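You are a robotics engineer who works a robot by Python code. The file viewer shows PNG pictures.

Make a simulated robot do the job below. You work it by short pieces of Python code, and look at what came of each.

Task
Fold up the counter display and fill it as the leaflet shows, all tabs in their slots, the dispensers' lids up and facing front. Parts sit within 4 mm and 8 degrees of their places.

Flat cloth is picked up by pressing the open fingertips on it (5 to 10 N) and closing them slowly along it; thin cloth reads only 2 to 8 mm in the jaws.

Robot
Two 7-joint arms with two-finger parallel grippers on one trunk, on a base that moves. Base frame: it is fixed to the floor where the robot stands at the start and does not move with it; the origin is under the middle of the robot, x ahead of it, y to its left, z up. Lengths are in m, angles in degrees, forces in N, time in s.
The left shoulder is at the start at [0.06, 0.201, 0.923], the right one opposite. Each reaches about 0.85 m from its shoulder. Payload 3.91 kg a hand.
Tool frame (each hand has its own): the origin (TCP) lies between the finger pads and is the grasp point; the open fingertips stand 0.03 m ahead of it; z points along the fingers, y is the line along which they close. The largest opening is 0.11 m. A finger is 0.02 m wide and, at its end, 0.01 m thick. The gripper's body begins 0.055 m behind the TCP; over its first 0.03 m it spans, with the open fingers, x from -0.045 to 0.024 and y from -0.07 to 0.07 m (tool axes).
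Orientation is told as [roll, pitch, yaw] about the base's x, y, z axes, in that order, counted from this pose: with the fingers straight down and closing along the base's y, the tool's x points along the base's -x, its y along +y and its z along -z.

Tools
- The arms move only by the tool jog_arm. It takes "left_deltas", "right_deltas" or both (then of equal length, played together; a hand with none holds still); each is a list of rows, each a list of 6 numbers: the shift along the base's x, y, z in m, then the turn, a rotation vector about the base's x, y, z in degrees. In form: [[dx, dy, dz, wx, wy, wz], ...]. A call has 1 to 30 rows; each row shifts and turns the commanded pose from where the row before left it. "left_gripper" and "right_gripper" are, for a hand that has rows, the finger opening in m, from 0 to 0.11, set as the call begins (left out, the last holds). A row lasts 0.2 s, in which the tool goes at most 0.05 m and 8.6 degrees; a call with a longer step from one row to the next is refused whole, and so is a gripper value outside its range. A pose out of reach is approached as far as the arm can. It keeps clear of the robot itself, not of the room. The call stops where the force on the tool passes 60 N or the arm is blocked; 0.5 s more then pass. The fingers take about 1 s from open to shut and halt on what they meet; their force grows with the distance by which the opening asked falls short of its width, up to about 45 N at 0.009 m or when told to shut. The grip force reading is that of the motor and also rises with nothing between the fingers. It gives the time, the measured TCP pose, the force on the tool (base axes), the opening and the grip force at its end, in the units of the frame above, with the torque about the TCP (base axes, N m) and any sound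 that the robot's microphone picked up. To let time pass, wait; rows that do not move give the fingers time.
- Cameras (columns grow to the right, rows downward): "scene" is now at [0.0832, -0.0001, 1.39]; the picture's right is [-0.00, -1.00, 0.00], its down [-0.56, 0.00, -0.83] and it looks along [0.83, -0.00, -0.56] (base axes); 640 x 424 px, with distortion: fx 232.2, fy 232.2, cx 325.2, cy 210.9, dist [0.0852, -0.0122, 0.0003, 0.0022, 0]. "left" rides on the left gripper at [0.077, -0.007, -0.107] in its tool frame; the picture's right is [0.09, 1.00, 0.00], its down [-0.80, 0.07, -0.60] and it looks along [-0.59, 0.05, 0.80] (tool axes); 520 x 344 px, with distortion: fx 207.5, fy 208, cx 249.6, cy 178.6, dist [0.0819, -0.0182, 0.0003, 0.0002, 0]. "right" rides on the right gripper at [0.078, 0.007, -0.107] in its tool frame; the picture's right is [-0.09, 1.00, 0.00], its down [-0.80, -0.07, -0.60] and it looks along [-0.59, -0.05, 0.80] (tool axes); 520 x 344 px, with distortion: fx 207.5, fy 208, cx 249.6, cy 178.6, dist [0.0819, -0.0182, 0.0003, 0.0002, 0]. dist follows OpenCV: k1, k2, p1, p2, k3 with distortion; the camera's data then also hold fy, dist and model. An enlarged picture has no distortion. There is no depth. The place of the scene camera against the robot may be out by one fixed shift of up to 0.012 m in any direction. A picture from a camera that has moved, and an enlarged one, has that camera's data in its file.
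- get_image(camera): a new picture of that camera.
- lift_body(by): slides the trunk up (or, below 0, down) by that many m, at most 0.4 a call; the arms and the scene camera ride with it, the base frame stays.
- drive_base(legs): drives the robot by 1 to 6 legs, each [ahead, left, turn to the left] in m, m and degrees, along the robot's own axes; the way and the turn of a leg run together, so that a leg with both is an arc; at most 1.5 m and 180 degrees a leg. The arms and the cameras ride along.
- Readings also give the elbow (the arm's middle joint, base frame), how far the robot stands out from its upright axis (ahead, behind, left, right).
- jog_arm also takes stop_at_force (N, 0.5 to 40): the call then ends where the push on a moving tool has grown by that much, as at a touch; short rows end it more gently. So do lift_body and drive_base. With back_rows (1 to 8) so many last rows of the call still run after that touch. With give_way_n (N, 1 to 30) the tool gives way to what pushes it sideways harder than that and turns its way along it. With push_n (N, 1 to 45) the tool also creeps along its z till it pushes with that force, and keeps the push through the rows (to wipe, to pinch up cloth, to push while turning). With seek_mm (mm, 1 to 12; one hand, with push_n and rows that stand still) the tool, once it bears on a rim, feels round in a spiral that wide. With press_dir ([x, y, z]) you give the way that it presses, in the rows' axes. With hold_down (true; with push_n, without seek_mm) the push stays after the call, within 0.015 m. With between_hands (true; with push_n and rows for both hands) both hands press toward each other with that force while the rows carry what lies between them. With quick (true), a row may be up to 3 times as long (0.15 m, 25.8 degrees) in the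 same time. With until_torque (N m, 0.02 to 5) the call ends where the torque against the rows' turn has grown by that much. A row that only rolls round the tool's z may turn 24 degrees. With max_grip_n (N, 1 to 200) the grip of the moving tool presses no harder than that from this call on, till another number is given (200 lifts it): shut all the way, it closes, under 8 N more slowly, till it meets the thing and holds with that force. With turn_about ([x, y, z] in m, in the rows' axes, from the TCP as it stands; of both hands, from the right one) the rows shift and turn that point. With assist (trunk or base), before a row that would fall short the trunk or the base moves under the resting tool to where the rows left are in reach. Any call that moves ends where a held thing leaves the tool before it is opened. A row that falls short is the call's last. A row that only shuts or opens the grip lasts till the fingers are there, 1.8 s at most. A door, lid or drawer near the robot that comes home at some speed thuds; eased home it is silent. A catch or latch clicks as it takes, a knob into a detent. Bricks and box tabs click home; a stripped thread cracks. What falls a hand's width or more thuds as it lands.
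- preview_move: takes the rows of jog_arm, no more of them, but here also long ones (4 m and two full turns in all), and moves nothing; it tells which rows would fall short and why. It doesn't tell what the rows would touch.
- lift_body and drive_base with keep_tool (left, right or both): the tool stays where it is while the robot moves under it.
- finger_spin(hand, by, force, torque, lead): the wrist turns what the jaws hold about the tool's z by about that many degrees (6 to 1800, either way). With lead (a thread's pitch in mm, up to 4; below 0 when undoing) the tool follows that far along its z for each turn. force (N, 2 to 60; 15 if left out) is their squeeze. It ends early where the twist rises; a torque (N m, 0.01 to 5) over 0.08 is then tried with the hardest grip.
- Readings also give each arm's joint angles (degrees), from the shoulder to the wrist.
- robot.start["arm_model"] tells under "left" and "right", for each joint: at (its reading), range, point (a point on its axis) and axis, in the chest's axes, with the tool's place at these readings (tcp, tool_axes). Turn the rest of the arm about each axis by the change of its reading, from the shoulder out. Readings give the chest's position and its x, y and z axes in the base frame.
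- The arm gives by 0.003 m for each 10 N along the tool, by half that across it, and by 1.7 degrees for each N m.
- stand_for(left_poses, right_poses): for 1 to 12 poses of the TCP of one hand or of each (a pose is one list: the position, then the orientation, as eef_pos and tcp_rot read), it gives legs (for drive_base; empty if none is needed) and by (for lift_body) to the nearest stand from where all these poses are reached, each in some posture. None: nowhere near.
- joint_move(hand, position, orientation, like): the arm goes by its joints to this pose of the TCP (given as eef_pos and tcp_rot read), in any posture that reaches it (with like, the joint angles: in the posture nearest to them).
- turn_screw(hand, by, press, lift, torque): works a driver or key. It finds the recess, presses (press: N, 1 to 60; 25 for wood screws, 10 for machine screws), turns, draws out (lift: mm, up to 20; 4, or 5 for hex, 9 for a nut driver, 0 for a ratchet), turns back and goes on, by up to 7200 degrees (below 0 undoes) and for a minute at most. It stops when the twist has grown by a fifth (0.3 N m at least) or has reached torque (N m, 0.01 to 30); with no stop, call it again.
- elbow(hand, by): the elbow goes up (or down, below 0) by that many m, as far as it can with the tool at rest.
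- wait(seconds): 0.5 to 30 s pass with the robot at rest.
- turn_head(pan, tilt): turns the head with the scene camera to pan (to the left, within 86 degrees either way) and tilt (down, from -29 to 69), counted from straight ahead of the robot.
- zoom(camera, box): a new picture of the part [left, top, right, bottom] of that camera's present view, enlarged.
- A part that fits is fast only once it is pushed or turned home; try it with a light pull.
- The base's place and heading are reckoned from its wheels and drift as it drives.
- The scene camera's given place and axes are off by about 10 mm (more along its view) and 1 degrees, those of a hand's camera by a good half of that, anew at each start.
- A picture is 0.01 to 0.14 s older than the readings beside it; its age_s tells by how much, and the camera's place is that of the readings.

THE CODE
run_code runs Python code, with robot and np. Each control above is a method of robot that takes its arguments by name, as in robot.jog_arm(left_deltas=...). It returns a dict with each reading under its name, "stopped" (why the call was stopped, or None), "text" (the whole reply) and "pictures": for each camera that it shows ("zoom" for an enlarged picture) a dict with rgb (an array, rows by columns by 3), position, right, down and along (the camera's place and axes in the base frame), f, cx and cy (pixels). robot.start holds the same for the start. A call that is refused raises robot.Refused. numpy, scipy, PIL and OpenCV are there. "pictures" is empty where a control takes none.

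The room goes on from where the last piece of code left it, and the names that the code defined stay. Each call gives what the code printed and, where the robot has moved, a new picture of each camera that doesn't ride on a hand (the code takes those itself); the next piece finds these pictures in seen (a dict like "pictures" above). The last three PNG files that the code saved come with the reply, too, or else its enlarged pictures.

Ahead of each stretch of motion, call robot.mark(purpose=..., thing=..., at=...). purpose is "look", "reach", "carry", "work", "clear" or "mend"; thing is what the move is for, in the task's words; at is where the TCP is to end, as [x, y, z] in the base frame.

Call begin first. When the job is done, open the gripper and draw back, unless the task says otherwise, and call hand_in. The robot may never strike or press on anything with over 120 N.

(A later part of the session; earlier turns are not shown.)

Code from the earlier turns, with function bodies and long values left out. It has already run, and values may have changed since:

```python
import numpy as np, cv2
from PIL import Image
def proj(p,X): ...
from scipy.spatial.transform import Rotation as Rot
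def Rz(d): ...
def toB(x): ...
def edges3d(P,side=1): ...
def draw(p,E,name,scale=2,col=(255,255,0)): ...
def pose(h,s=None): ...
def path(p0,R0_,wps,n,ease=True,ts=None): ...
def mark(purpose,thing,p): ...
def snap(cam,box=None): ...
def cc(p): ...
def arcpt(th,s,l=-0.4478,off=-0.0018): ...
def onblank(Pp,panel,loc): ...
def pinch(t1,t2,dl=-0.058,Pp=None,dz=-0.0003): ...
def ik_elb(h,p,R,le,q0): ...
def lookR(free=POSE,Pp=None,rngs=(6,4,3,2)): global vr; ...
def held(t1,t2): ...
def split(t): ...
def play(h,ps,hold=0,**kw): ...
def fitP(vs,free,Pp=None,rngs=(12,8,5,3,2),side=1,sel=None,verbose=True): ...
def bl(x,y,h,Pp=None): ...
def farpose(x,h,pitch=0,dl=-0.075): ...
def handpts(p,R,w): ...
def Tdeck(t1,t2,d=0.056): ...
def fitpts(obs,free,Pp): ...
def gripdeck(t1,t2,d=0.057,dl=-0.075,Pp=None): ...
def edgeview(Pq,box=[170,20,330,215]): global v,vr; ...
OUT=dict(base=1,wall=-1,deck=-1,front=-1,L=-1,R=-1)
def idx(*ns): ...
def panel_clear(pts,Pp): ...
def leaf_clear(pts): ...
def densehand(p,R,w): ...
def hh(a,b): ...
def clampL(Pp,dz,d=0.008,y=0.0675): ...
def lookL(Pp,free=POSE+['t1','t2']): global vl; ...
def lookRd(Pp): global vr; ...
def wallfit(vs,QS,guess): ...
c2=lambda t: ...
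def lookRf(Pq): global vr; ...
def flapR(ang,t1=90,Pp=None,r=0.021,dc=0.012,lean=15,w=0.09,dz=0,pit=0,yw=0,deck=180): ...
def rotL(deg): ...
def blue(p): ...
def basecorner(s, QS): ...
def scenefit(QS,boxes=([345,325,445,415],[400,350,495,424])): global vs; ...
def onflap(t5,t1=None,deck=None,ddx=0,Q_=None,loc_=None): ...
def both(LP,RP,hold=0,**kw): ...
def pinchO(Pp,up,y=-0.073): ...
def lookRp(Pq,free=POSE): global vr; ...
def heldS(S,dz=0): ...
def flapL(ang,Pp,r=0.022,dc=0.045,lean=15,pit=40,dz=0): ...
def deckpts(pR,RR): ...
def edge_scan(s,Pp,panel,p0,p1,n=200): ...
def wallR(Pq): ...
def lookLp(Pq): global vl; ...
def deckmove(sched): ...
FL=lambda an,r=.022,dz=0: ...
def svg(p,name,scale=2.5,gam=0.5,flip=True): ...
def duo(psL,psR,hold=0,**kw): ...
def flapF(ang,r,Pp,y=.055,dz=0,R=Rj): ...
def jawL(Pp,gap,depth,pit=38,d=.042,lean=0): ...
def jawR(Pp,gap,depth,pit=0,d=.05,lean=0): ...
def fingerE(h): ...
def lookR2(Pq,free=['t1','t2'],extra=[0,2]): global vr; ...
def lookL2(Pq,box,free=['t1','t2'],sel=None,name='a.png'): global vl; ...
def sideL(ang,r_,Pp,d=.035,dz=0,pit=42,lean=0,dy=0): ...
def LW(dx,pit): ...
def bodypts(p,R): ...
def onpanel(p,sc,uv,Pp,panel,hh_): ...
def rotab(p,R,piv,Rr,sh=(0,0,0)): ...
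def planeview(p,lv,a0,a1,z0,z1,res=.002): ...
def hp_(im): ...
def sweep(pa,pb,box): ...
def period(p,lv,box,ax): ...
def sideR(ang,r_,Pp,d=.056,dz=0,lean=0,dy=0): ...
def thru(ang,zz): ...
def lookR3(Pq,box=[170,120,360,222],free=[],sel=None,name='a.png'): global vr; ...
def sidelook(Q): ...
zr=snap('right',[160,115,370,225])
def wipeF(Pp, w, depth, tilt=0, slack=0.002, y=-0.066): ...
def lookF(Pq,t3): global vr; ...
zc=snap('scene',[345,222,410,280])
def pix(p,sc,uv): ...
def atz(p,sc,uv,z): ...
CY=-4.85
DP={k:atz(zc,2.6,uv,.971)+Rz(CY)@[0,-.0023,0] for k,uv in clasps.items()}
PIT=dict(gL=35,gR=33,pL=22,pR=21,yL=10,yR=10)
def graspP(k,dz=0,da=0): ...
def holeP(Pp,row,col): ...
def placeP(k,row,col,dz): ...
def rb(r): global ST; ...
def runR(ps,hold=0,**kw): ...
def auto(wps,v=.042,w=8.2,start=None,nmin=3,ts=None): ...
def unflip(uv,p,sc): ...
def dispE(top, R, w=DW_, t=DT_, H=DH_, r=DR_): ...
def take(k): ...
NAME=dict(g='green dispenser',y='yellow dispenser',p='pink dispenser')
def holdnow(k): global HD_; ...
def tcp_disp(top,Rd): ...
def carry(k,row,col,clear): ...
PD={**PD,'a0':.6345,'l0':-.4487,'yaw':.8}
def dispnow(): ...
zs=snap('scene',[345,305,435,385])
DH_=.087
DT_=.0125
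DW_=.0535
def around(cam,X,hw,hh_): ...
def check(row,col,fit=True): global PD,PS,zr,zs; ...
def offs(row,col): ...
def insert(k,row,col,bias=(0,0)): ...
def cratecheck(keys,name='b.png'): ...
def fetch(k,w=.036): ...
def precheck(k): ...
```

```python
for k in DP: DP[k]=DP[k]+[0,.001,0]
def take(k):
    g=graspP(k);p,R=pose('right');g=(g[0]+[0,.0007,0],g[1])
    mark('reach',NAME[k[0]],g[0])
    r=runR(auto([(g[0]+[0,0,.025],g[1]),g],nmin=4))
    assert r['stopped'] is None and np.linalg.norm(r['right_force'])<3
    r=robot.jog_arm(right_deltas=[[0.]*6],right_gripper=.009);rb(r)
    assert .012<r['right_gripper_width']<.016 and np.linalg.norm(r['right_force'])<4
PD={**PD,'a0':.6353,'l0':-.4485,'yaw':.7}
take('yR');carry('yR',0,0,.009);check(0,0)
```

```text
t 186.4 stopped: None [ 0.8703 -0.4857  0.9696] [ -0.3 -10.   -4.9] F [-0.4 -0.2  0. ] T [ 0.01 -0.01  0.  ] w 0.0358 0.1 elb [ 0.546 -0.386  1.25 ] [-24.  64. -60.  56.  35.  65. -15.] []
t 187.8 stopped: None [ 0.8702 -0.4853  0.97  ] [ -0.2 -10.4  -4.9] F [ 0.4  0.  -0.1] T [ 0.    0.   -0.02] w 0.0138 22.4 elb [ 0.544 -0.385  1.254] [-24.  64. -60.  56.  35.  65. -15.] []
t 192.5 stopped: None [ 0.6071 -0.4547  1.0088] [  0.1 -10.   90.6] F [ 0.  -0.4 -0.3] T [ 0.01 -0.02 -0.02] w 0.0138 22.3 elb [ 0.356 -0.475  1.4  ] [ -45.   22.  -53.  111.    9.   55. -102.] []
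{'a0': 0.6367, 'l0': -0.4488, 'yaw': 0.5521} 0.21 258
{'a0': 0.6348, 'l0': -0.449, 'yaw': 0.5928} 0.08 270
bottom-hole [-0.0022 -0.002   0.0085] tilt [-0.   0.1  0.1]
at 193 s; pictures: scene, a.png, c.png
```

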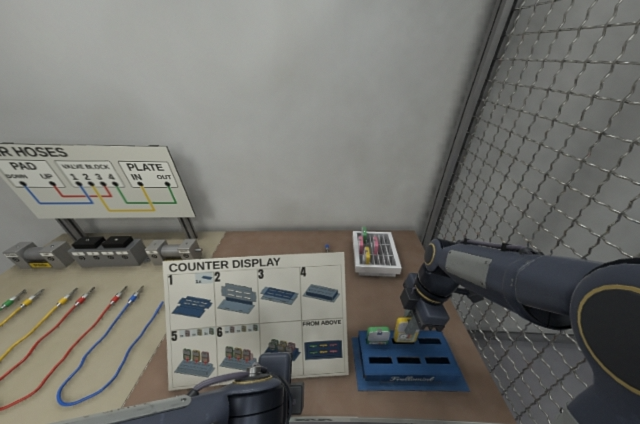

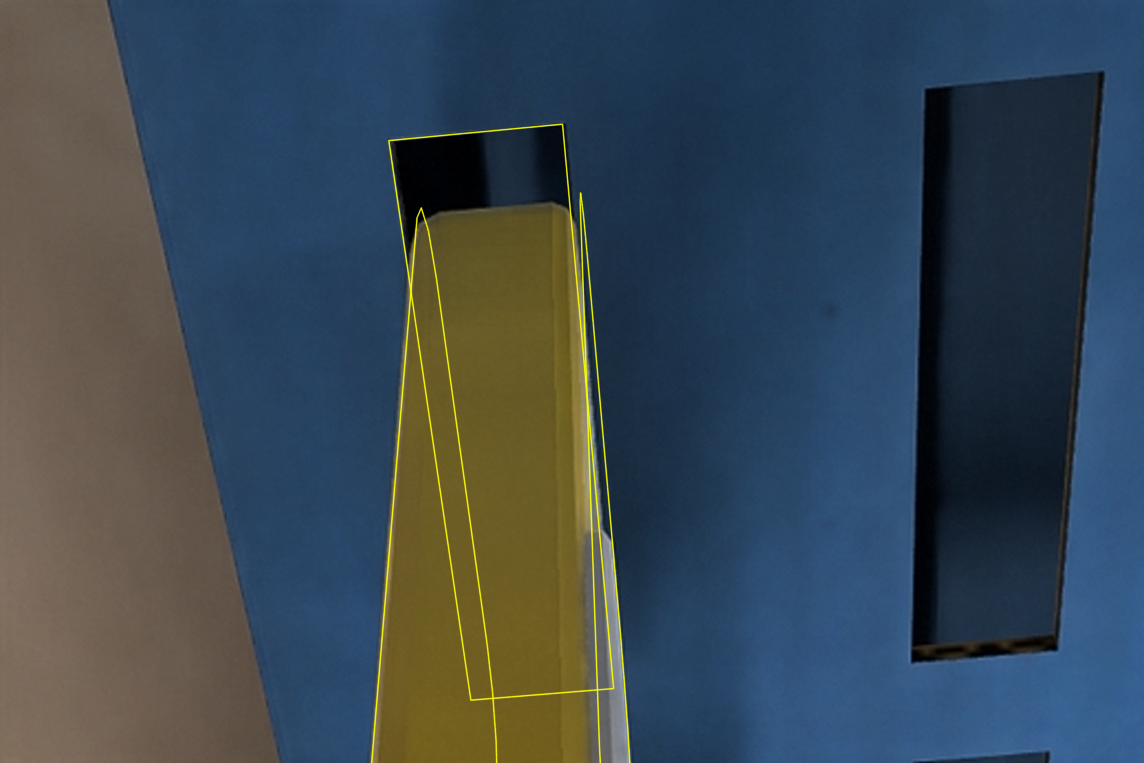

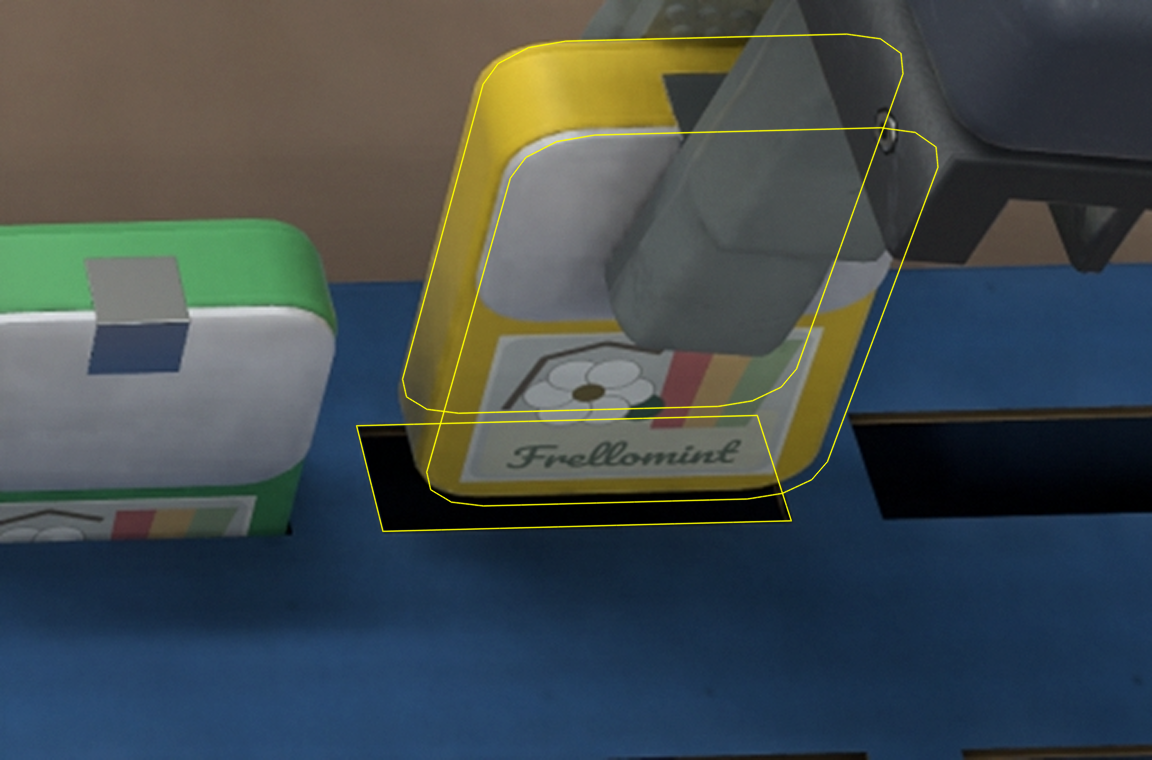

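```python
insert('yR',0,0,(0,.0008));check(0,0)
```

```text
t 193.2 stopped: None [ 0.6089 -0.4536  1.0055] [  0.1 -10.   90.6] F [ 0.4  0.5 -0.6] T [-0.01  0.01 -0.03] w 0.0138 21.9 elb [ 0.36  -0.47   1.395] [ -44.   23.  -52.  111.   10.   54. -102.] []
off [-0.0004 -0.      0.0052]
t 194.3 stopped: stopped in row 3 (right hand): the force on the tool changed by as much as was asked; the commanded pose now lies on the row's line, as far along as the tool got [ 0.6108 -0.4535  1.001 ] [  0.1 -10.   90.6] F [ 0.1  0.5 -0.2] T [ 0.02 -0.02 -0.01] w 0.0138 22.4 elb [ 0.363 -0.472  1.395] [ -43.   23.  -52.  111.   10.   54. -102.] []
off [ 0.0015 -0.0007  0.0007]
{'a0': 0.6359, 'l0': -0.4493, 'yaw': 0.5584} 0.2 247
{'a0': 0.6348, 'l0': -0.4489, 'yaw': 0.5987} 0.11 271
bottom-hole [ 0.0023 -0.0002  0.0007] tilt [-0.   0.1  0.1]
at 194 s; pictures: scene, a.png, c.png
```

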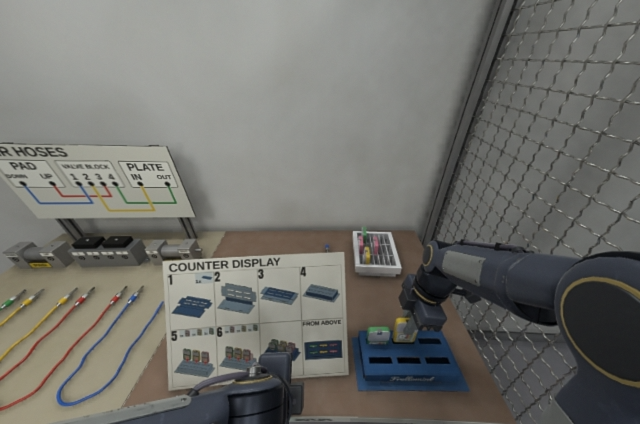

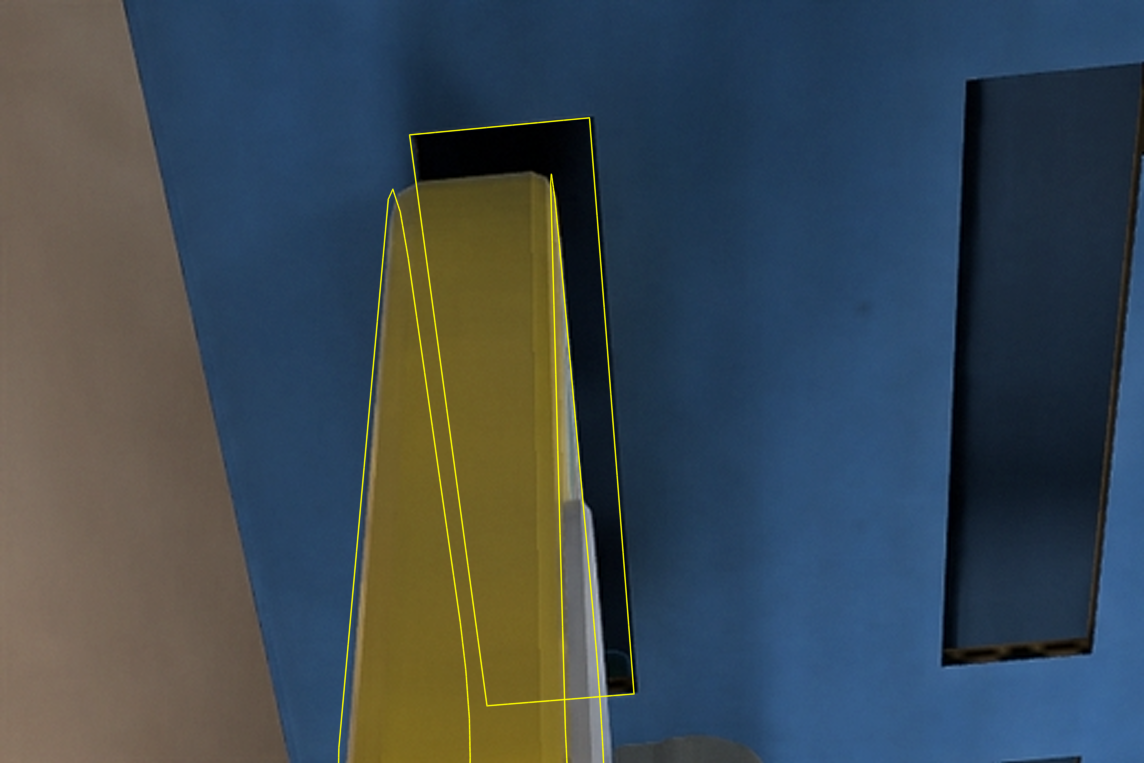

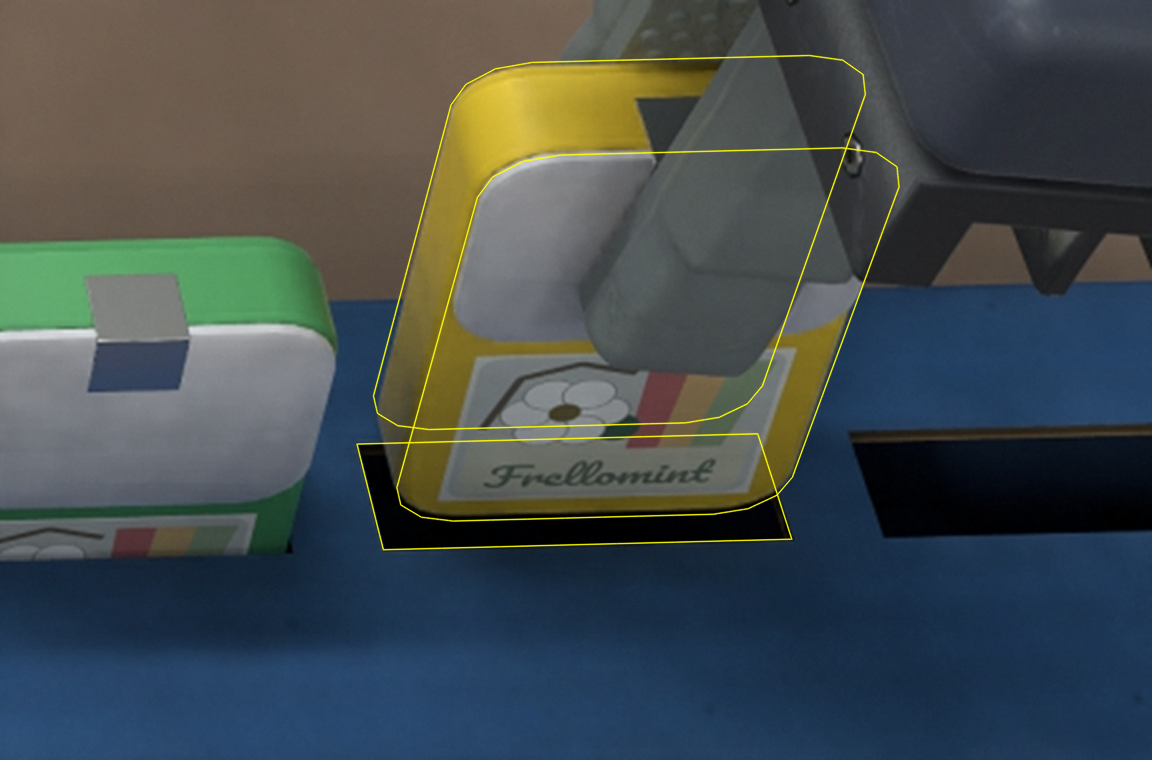

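```python
def godown(k,row,col,bias=(0,0),f=5):
    p,R=pose('right');o=offs(row,col)+np.r_[bias,0];p1=p-[o[0],o[1],max(o[2]-.004,0)]
    mark('carry',NAME[k[0]],p-o-[0,0,.0318])
    r=runR([(p,R),(p1,R)]+path(p1,R,[(p-o-[0,0,.035],R)],8,ease=False)[1:],stop_at_force=f);print('off',offs(row,col).round(4))
godown('yR',0,0,(.0003,.0003));check(0,0)
```

```text
t 195.4 stopped: stopped in row 3 (right hand): the force on the tool changed by as much as was asked; the commanded pose now lies on the row's line, as far along as the tool got [ 0.6086 -0.454   1.0028] [  0.1 -10.   90.6] F [-0.1 -0.3  0. ] T [-0.02  0.05 -0.02] w 0.0138 22.2 elb [ 0.365 -0.472  1.395] [ -43.   23.  -52.  111.   10.   54. -102.] []
off [ 0.0001 -0.0008  0.0025]
{'a0': 0.6364, 'l0': -0.449, 'yaw': 0.5571} 0.22 245
{'a0': 0.6347, 'l0': -0.4489, 'yaw': 0.6011} 0.12 266
bottom-hole [-0.0004 -0.0011  0.0025] tilt [-0.   0.1  0.1]
at 195 s; pictures: scene, a.png, c.png
```

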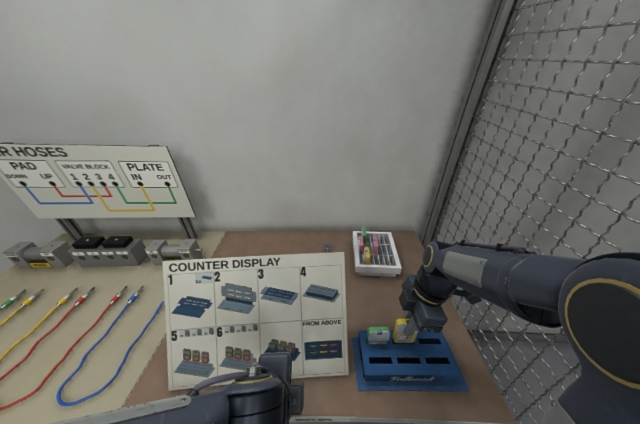

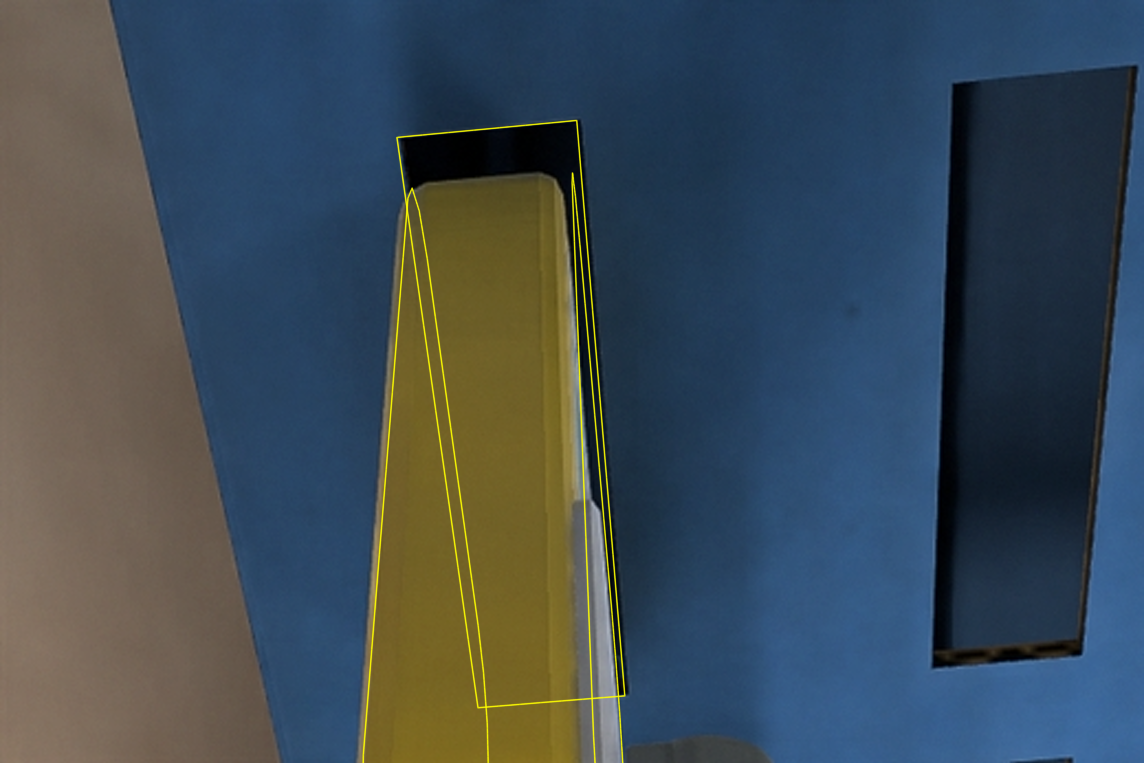

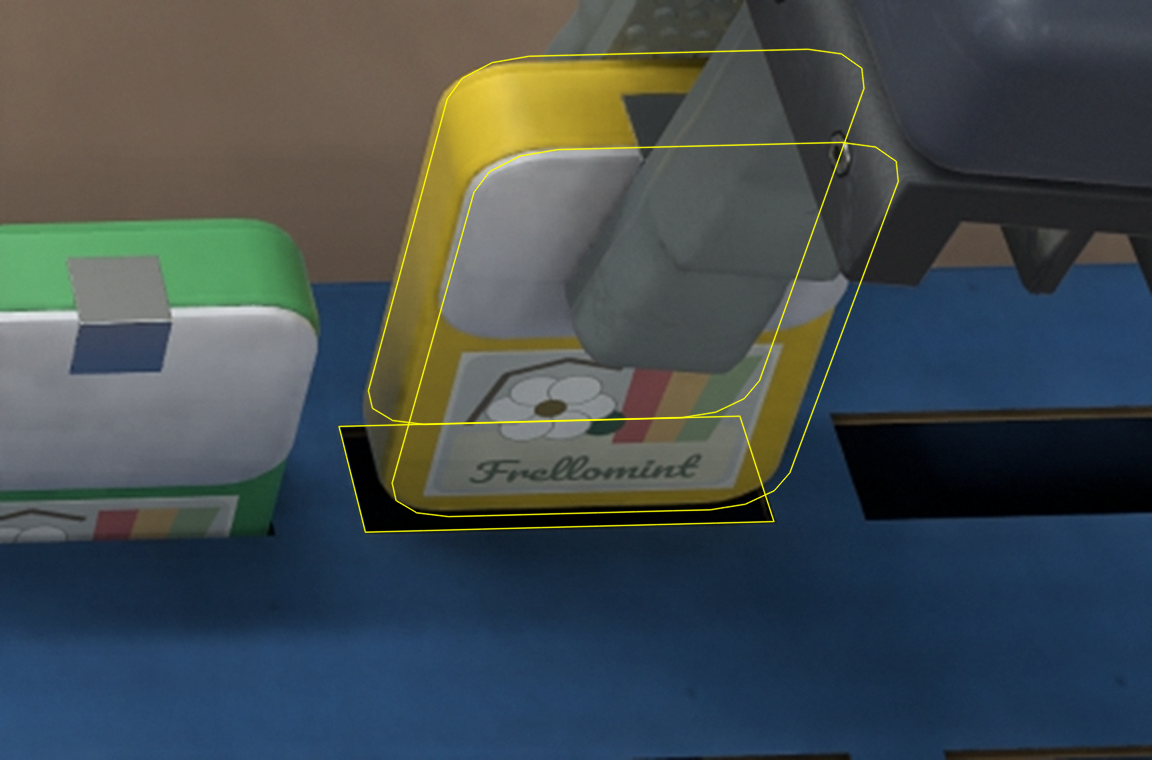

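```python
godown('yR',0,0,(.0011,.0011));check(0,0)
```

```text
t 197.9 stopped: stopped in row 9 (right hand): the force on the tool changed by as much as was asked; the commanded pose now lies on the row's line, as far along as the tool got [ 0.6064 -0.454   0.9686] [  0.1 -10.   90.6] F [-0.4  0.1 -0.5] T [-0.02 -0.05 -0.01] w 0.0138 22.6 elb [ 0.384 -0.469  1.389] [ -39.   26.  -48.  114.   12.   48. -106.] []
off [-0.0026 -0.001  -0.0317]
{'a0': 0.6352, 'l0': -0.4485, 'yaw': 0.4799} 0.21 271
{'a0': 0.6341, 'l0': -0.4491, 'yaw': 0.433} 0.14 243
bottom-hole [-0.0014 -0.0016 -0.0317] tilt [-0.   0.1  0.1]
at 198 s; pictures: scene, a.png, c.png
```

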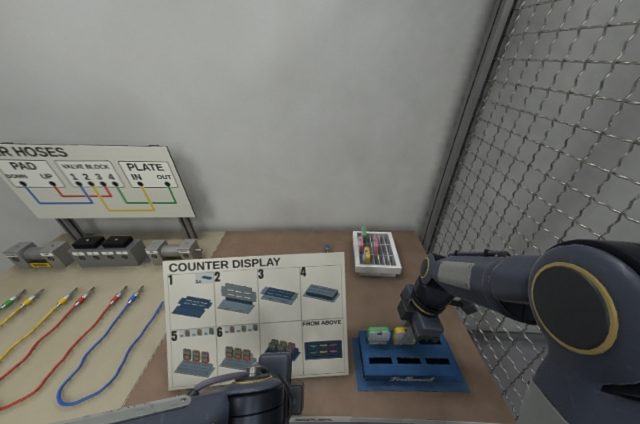

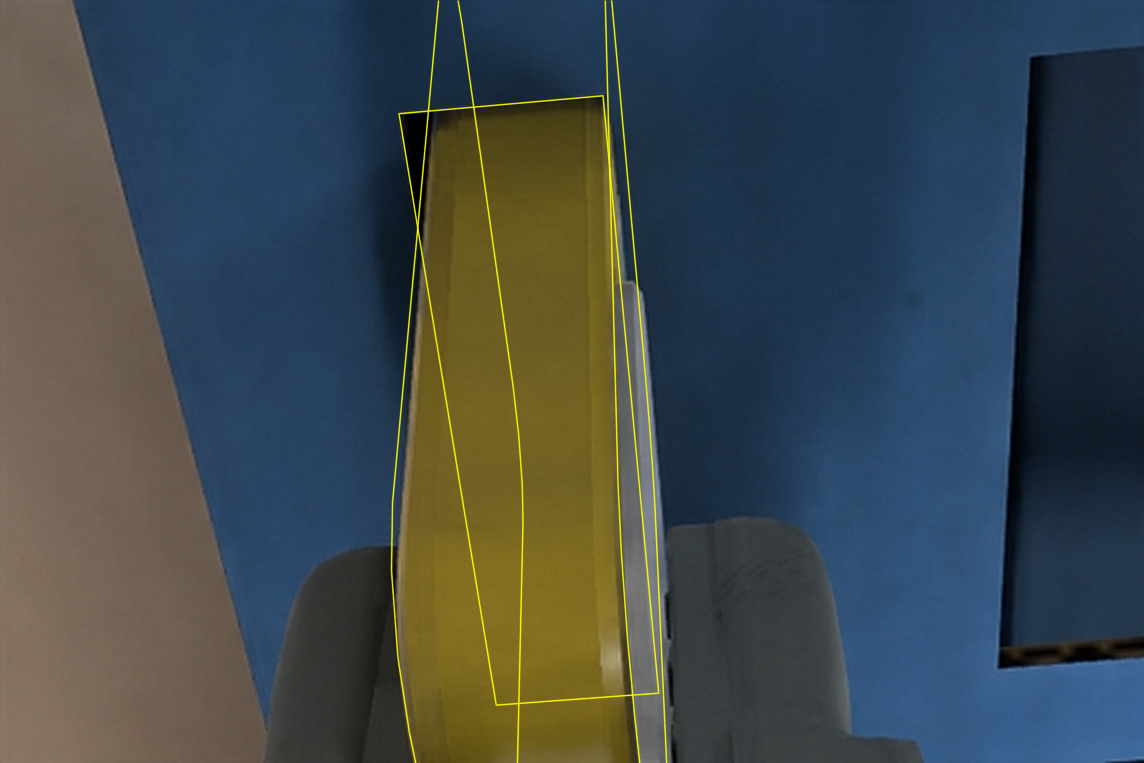

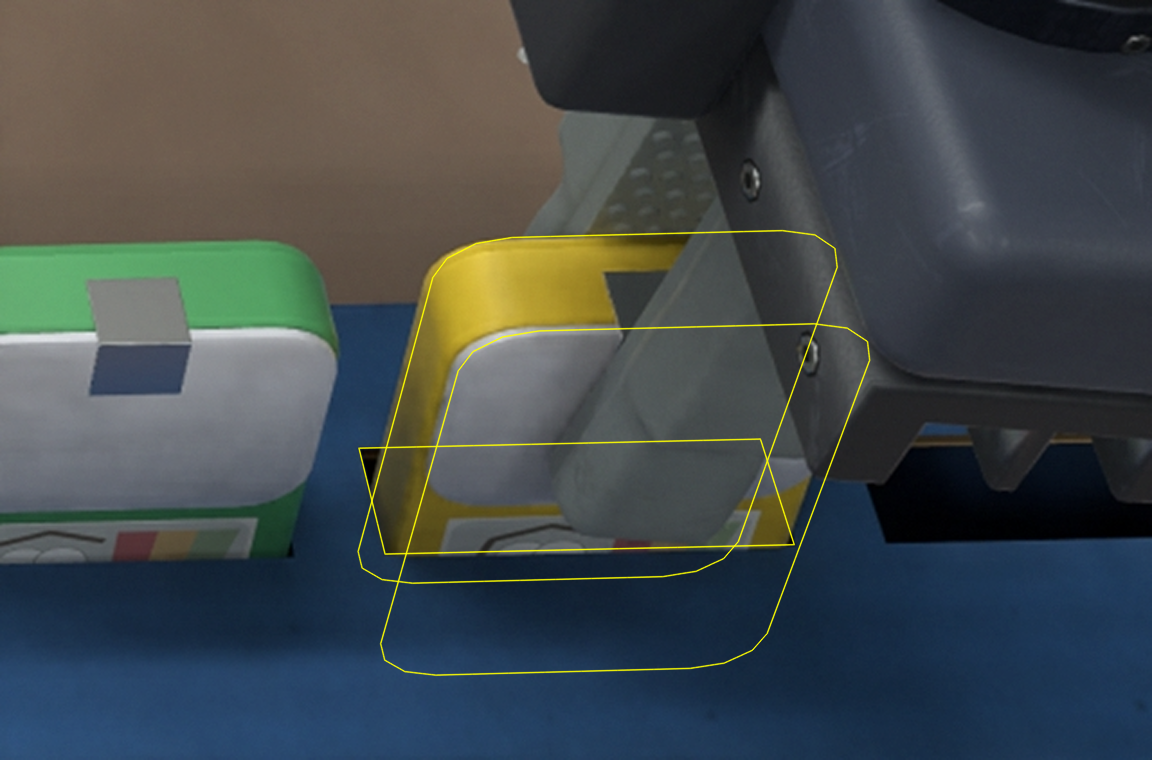

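```python
cratecheck(['yL','pR','pL','gL'])
fetch('pR');precheck('pR')
```

```text
{'yL': (array([-0.0017, -0.0011,  0.    ]), 0.97), 'pR': (array([-0.0003,  0.0002,  0.    ]), 0.97), 'pL': (array([-0.0018, -0.0001,  0.    ]), 0.93), 'gL': (array([-0.0012,  0.0014,  0.    ]), 0.94)}
t 203.3 stopped: None [ 0.934  -0.4344  1.017 ] [ -0.2 -20.8  -4.6] F [ 0.5  0.3 -0.8] T [0.   0.   0.02] w 0.0357 0.0 elb [ 0.553 -0.375  1.237] [-24.  68. -61.  42.  37.  64.  -6.] []
at 203 s; pictures: scene, b.png, a.png
```

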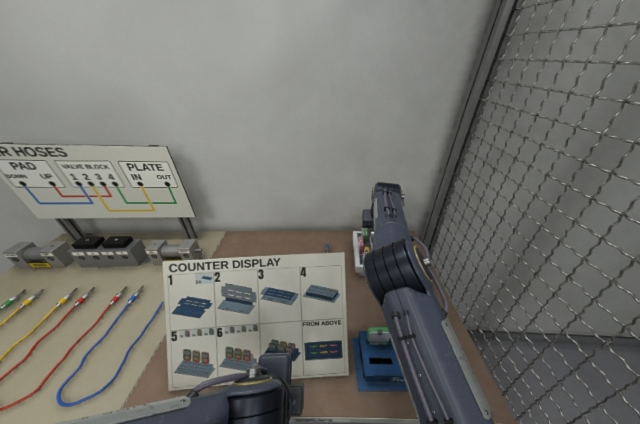

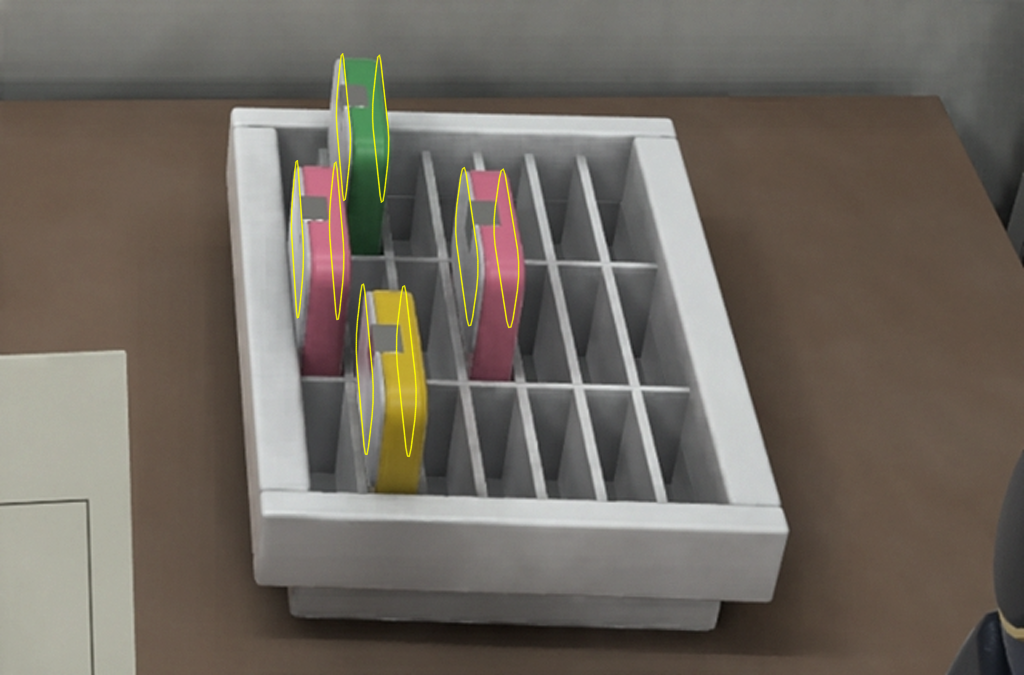

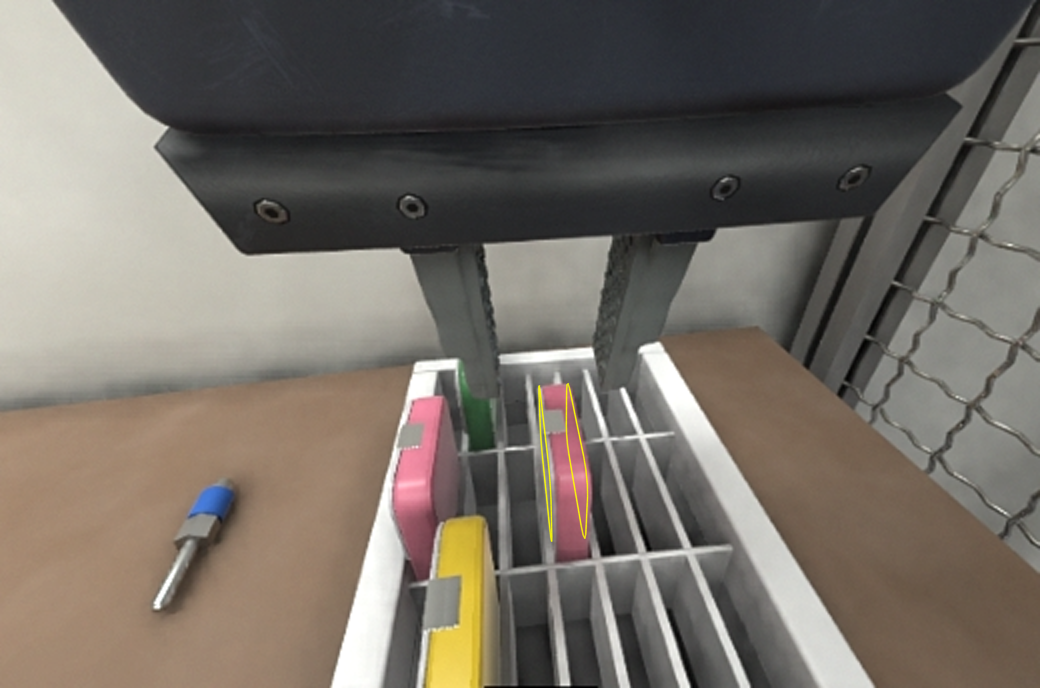

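```python
CY=-4.0
for k,d in dict(yL=(-.001,-.0025),pR=(0,-.0012),pL=(-.001,-.0015),gL=(-.0005,0)).items(): DP[k]=DP[k]+[*d,0]
def carry(k,row,col,clear,bias=(.0012,0)):
    holdnow(k);p,R=pose('right');Rd=Rz(PD['yaw']+90)
    e=tcp_disp(holeP(PD,row,col)+[*bias,clear+DH_],Rd)
    hi=np.r_[e[0][:2],p[2]+.105]
    ps=auto([(p+[0,0,.045],R),(p+[-.002,0,.102],R),(hi+[.002,0,0],e[1]),e],ts=[0,.13,.22,.86,1])
    mark('carry',NAME[k[0]],e[0]-[0,0,clear+.0318]);return runR(ps)
take('pR');carry('pR',0,-1,.009);check(0,-1)
```

```text
t 204.5 stopped: None [ 0.9303 -0.4378  0.969 ] [  0.2 -21.1  -4.2] F [-0.7 -1.3  0. ] T [ 0.03  0.01 -0.06] w 0.0357 0.1 elb [ 0.557 -0.366  1.224] [-25.  70. -60.  48.  40.  57. -10.] []
t 205.8 stopped: None [ 0.9305 -0.4374  0.9689] [  0.1 -20.9  -4.1] F [ 0.7 -0.3  0.3] T [-0.02 -0.01  0.03] w 0.0136 21.9 elb [ 0.555 -0.365  1.224] [-24.  70. -61.  48.  40.  58. -10.] []
t 211.1 stopped: None [ 0.6087 -0.5242  1.0079] [ -0.  -21.5  90.3] F [ 0.   0.4 -0.7] T [-0.02  0.01 -0.02] w 0.0136 22.6 elb [ 0.374 -0.511  1.388] [ -25.   20.  -50.  106.   19.   63. -123.] []
{'a0': 0.6352, 'l0': -0.4501, 'yaw': 0.5532} 0.22 162
{'a0': 0.6342, 'l0': -0.4491, 'yaw': 0.4164} 0.11 241
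bottom-hole [0.0003 0.0007 0.0088] tilt [ 0.5  0.  -0.3]
at 211 s; pictures: scene, a.png, c.png
```

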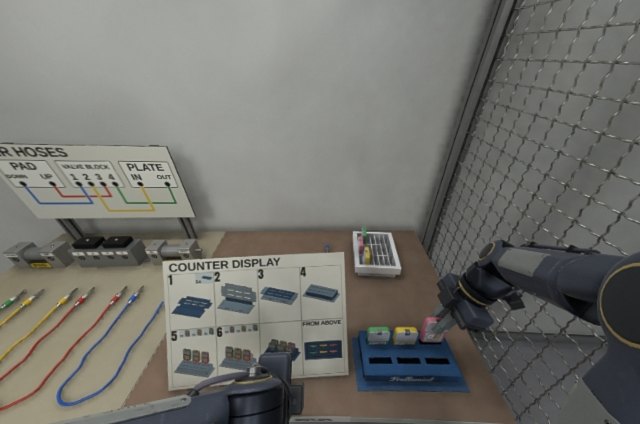

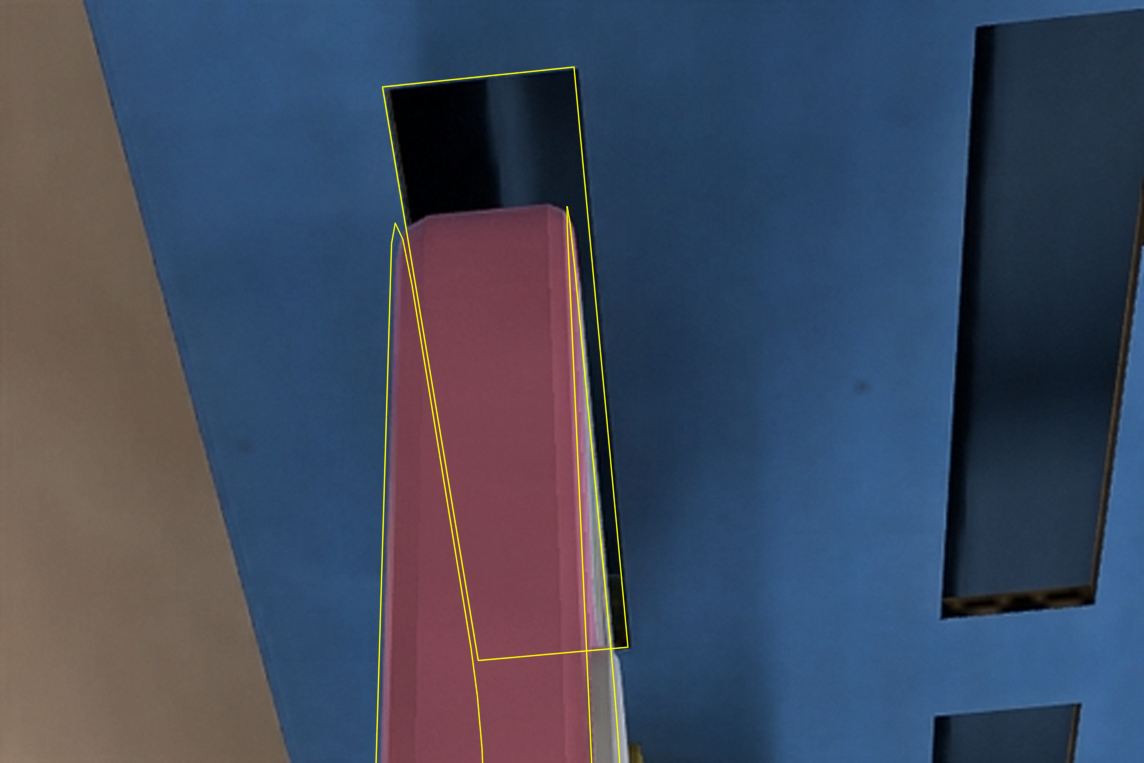

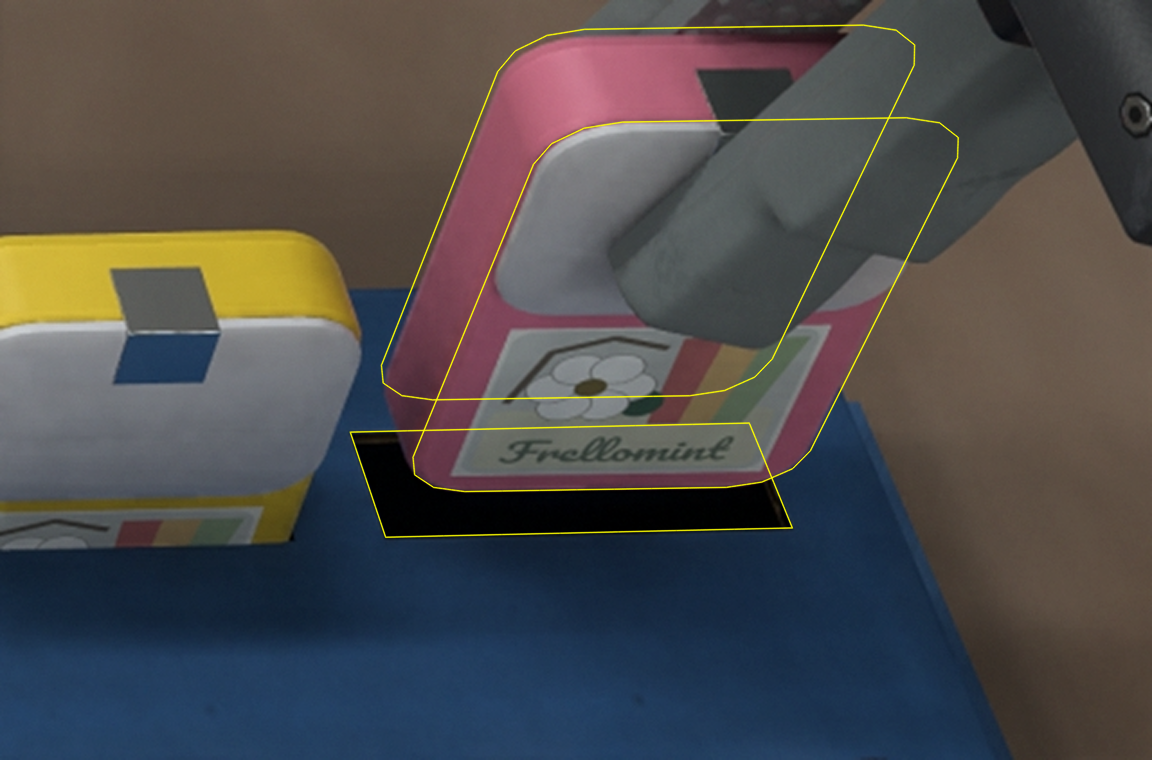

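```python
godown('pR',0,-1,(0,-.0003));check(0,-1)
```

```text
t 213.7 stopped: stopped in row 9 (right hand): the force on the tool changed by as much as was asked; the commanded pose now lies on the row's line, as far along as the tool got [ 0.6074 -0.5264  0.9681] [  0.1 -21.4  90.3] F [-0.4  0.3  0.3] T [-0.01 -0.    0.01] w 0.0136 22.9 elb [ 0.4   -0.51   1.377] [ -20.   25.  -47.  108.   23.   57. -128.] []
off [-0.0011 -0.0018 -0.0311]
{'a0': 0.6355, 'l0': -0.451, 'yaw': 0.2635} 0.14 145
{'a0': 0.6341, 'l0': -0.4509, 'yaw': 0.271} 0.13 234
bottom-hole [-0.001  -0.001  -0.0311] tilt [0.4 0.1 0.1]
at 214 s; pictures: scene, a.png, c.png
```

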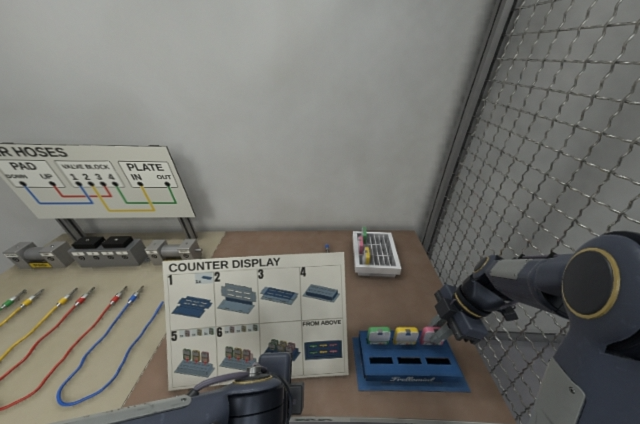

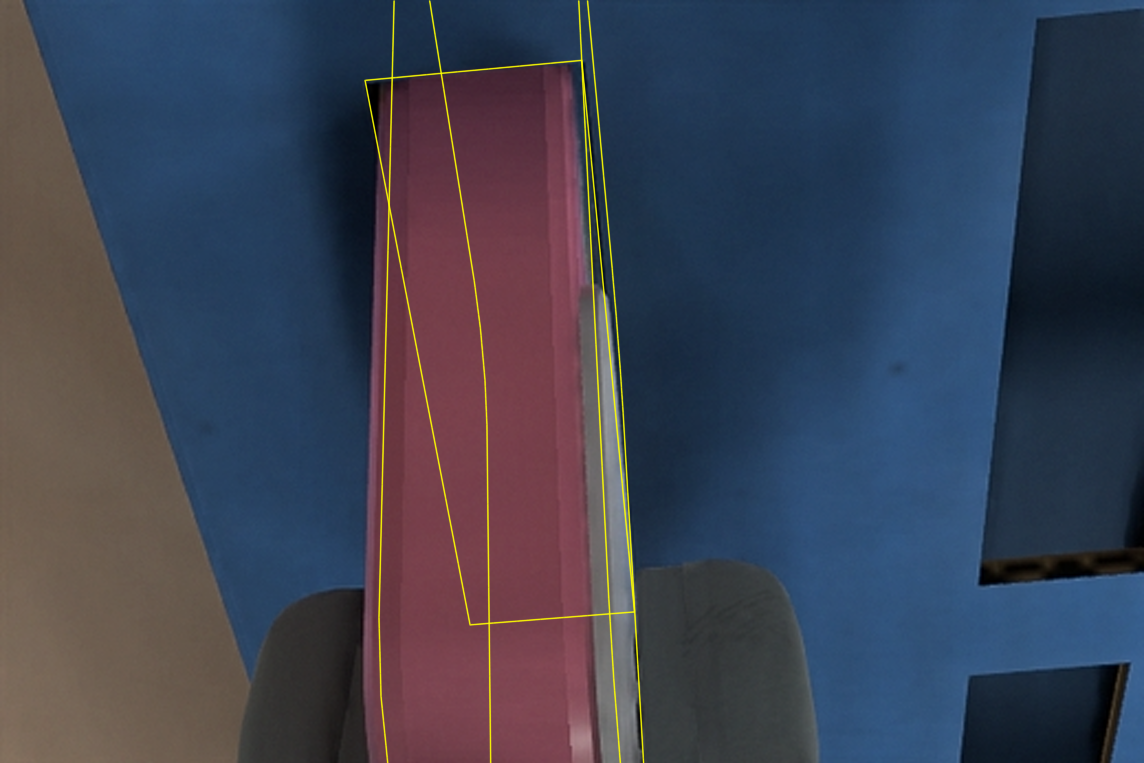

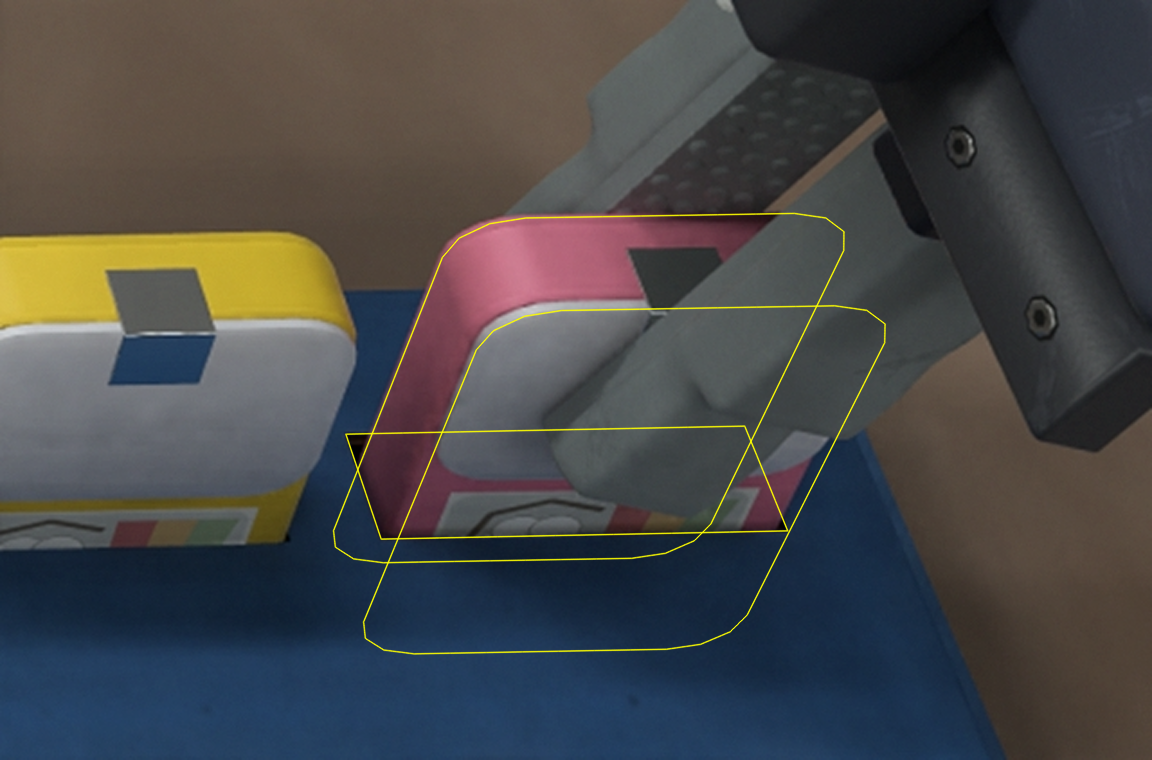

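```python
o=cratecheck(['yL','pL','gL']);PIT['gL']=34
fetch('gL');precheck('gL')
```

```text
{'yL': (array([-0.0029, -0.0007,  0.    ]), 0.98), 'pL': (array([-0.0025,  0.0002,  0.    ]), 0.96), 'gL': (array([-0.0019,  0.0012,  0.    ]), 0.95)}
t 219.8 stopped: None [ 0.9897 -0.4058  1.0184] [ -0.2 -33.7  -3.7] F [ 0.4 -0.3  0.1] T [-0.01 -0.    0.  ] w 0.0359 0.1 elb [ 0.563 -0.361  1.204] [-24.  74. -65.  35.  43.  54.  -4.] []
at 220 s; pictures: scene, b.png, a.png
```

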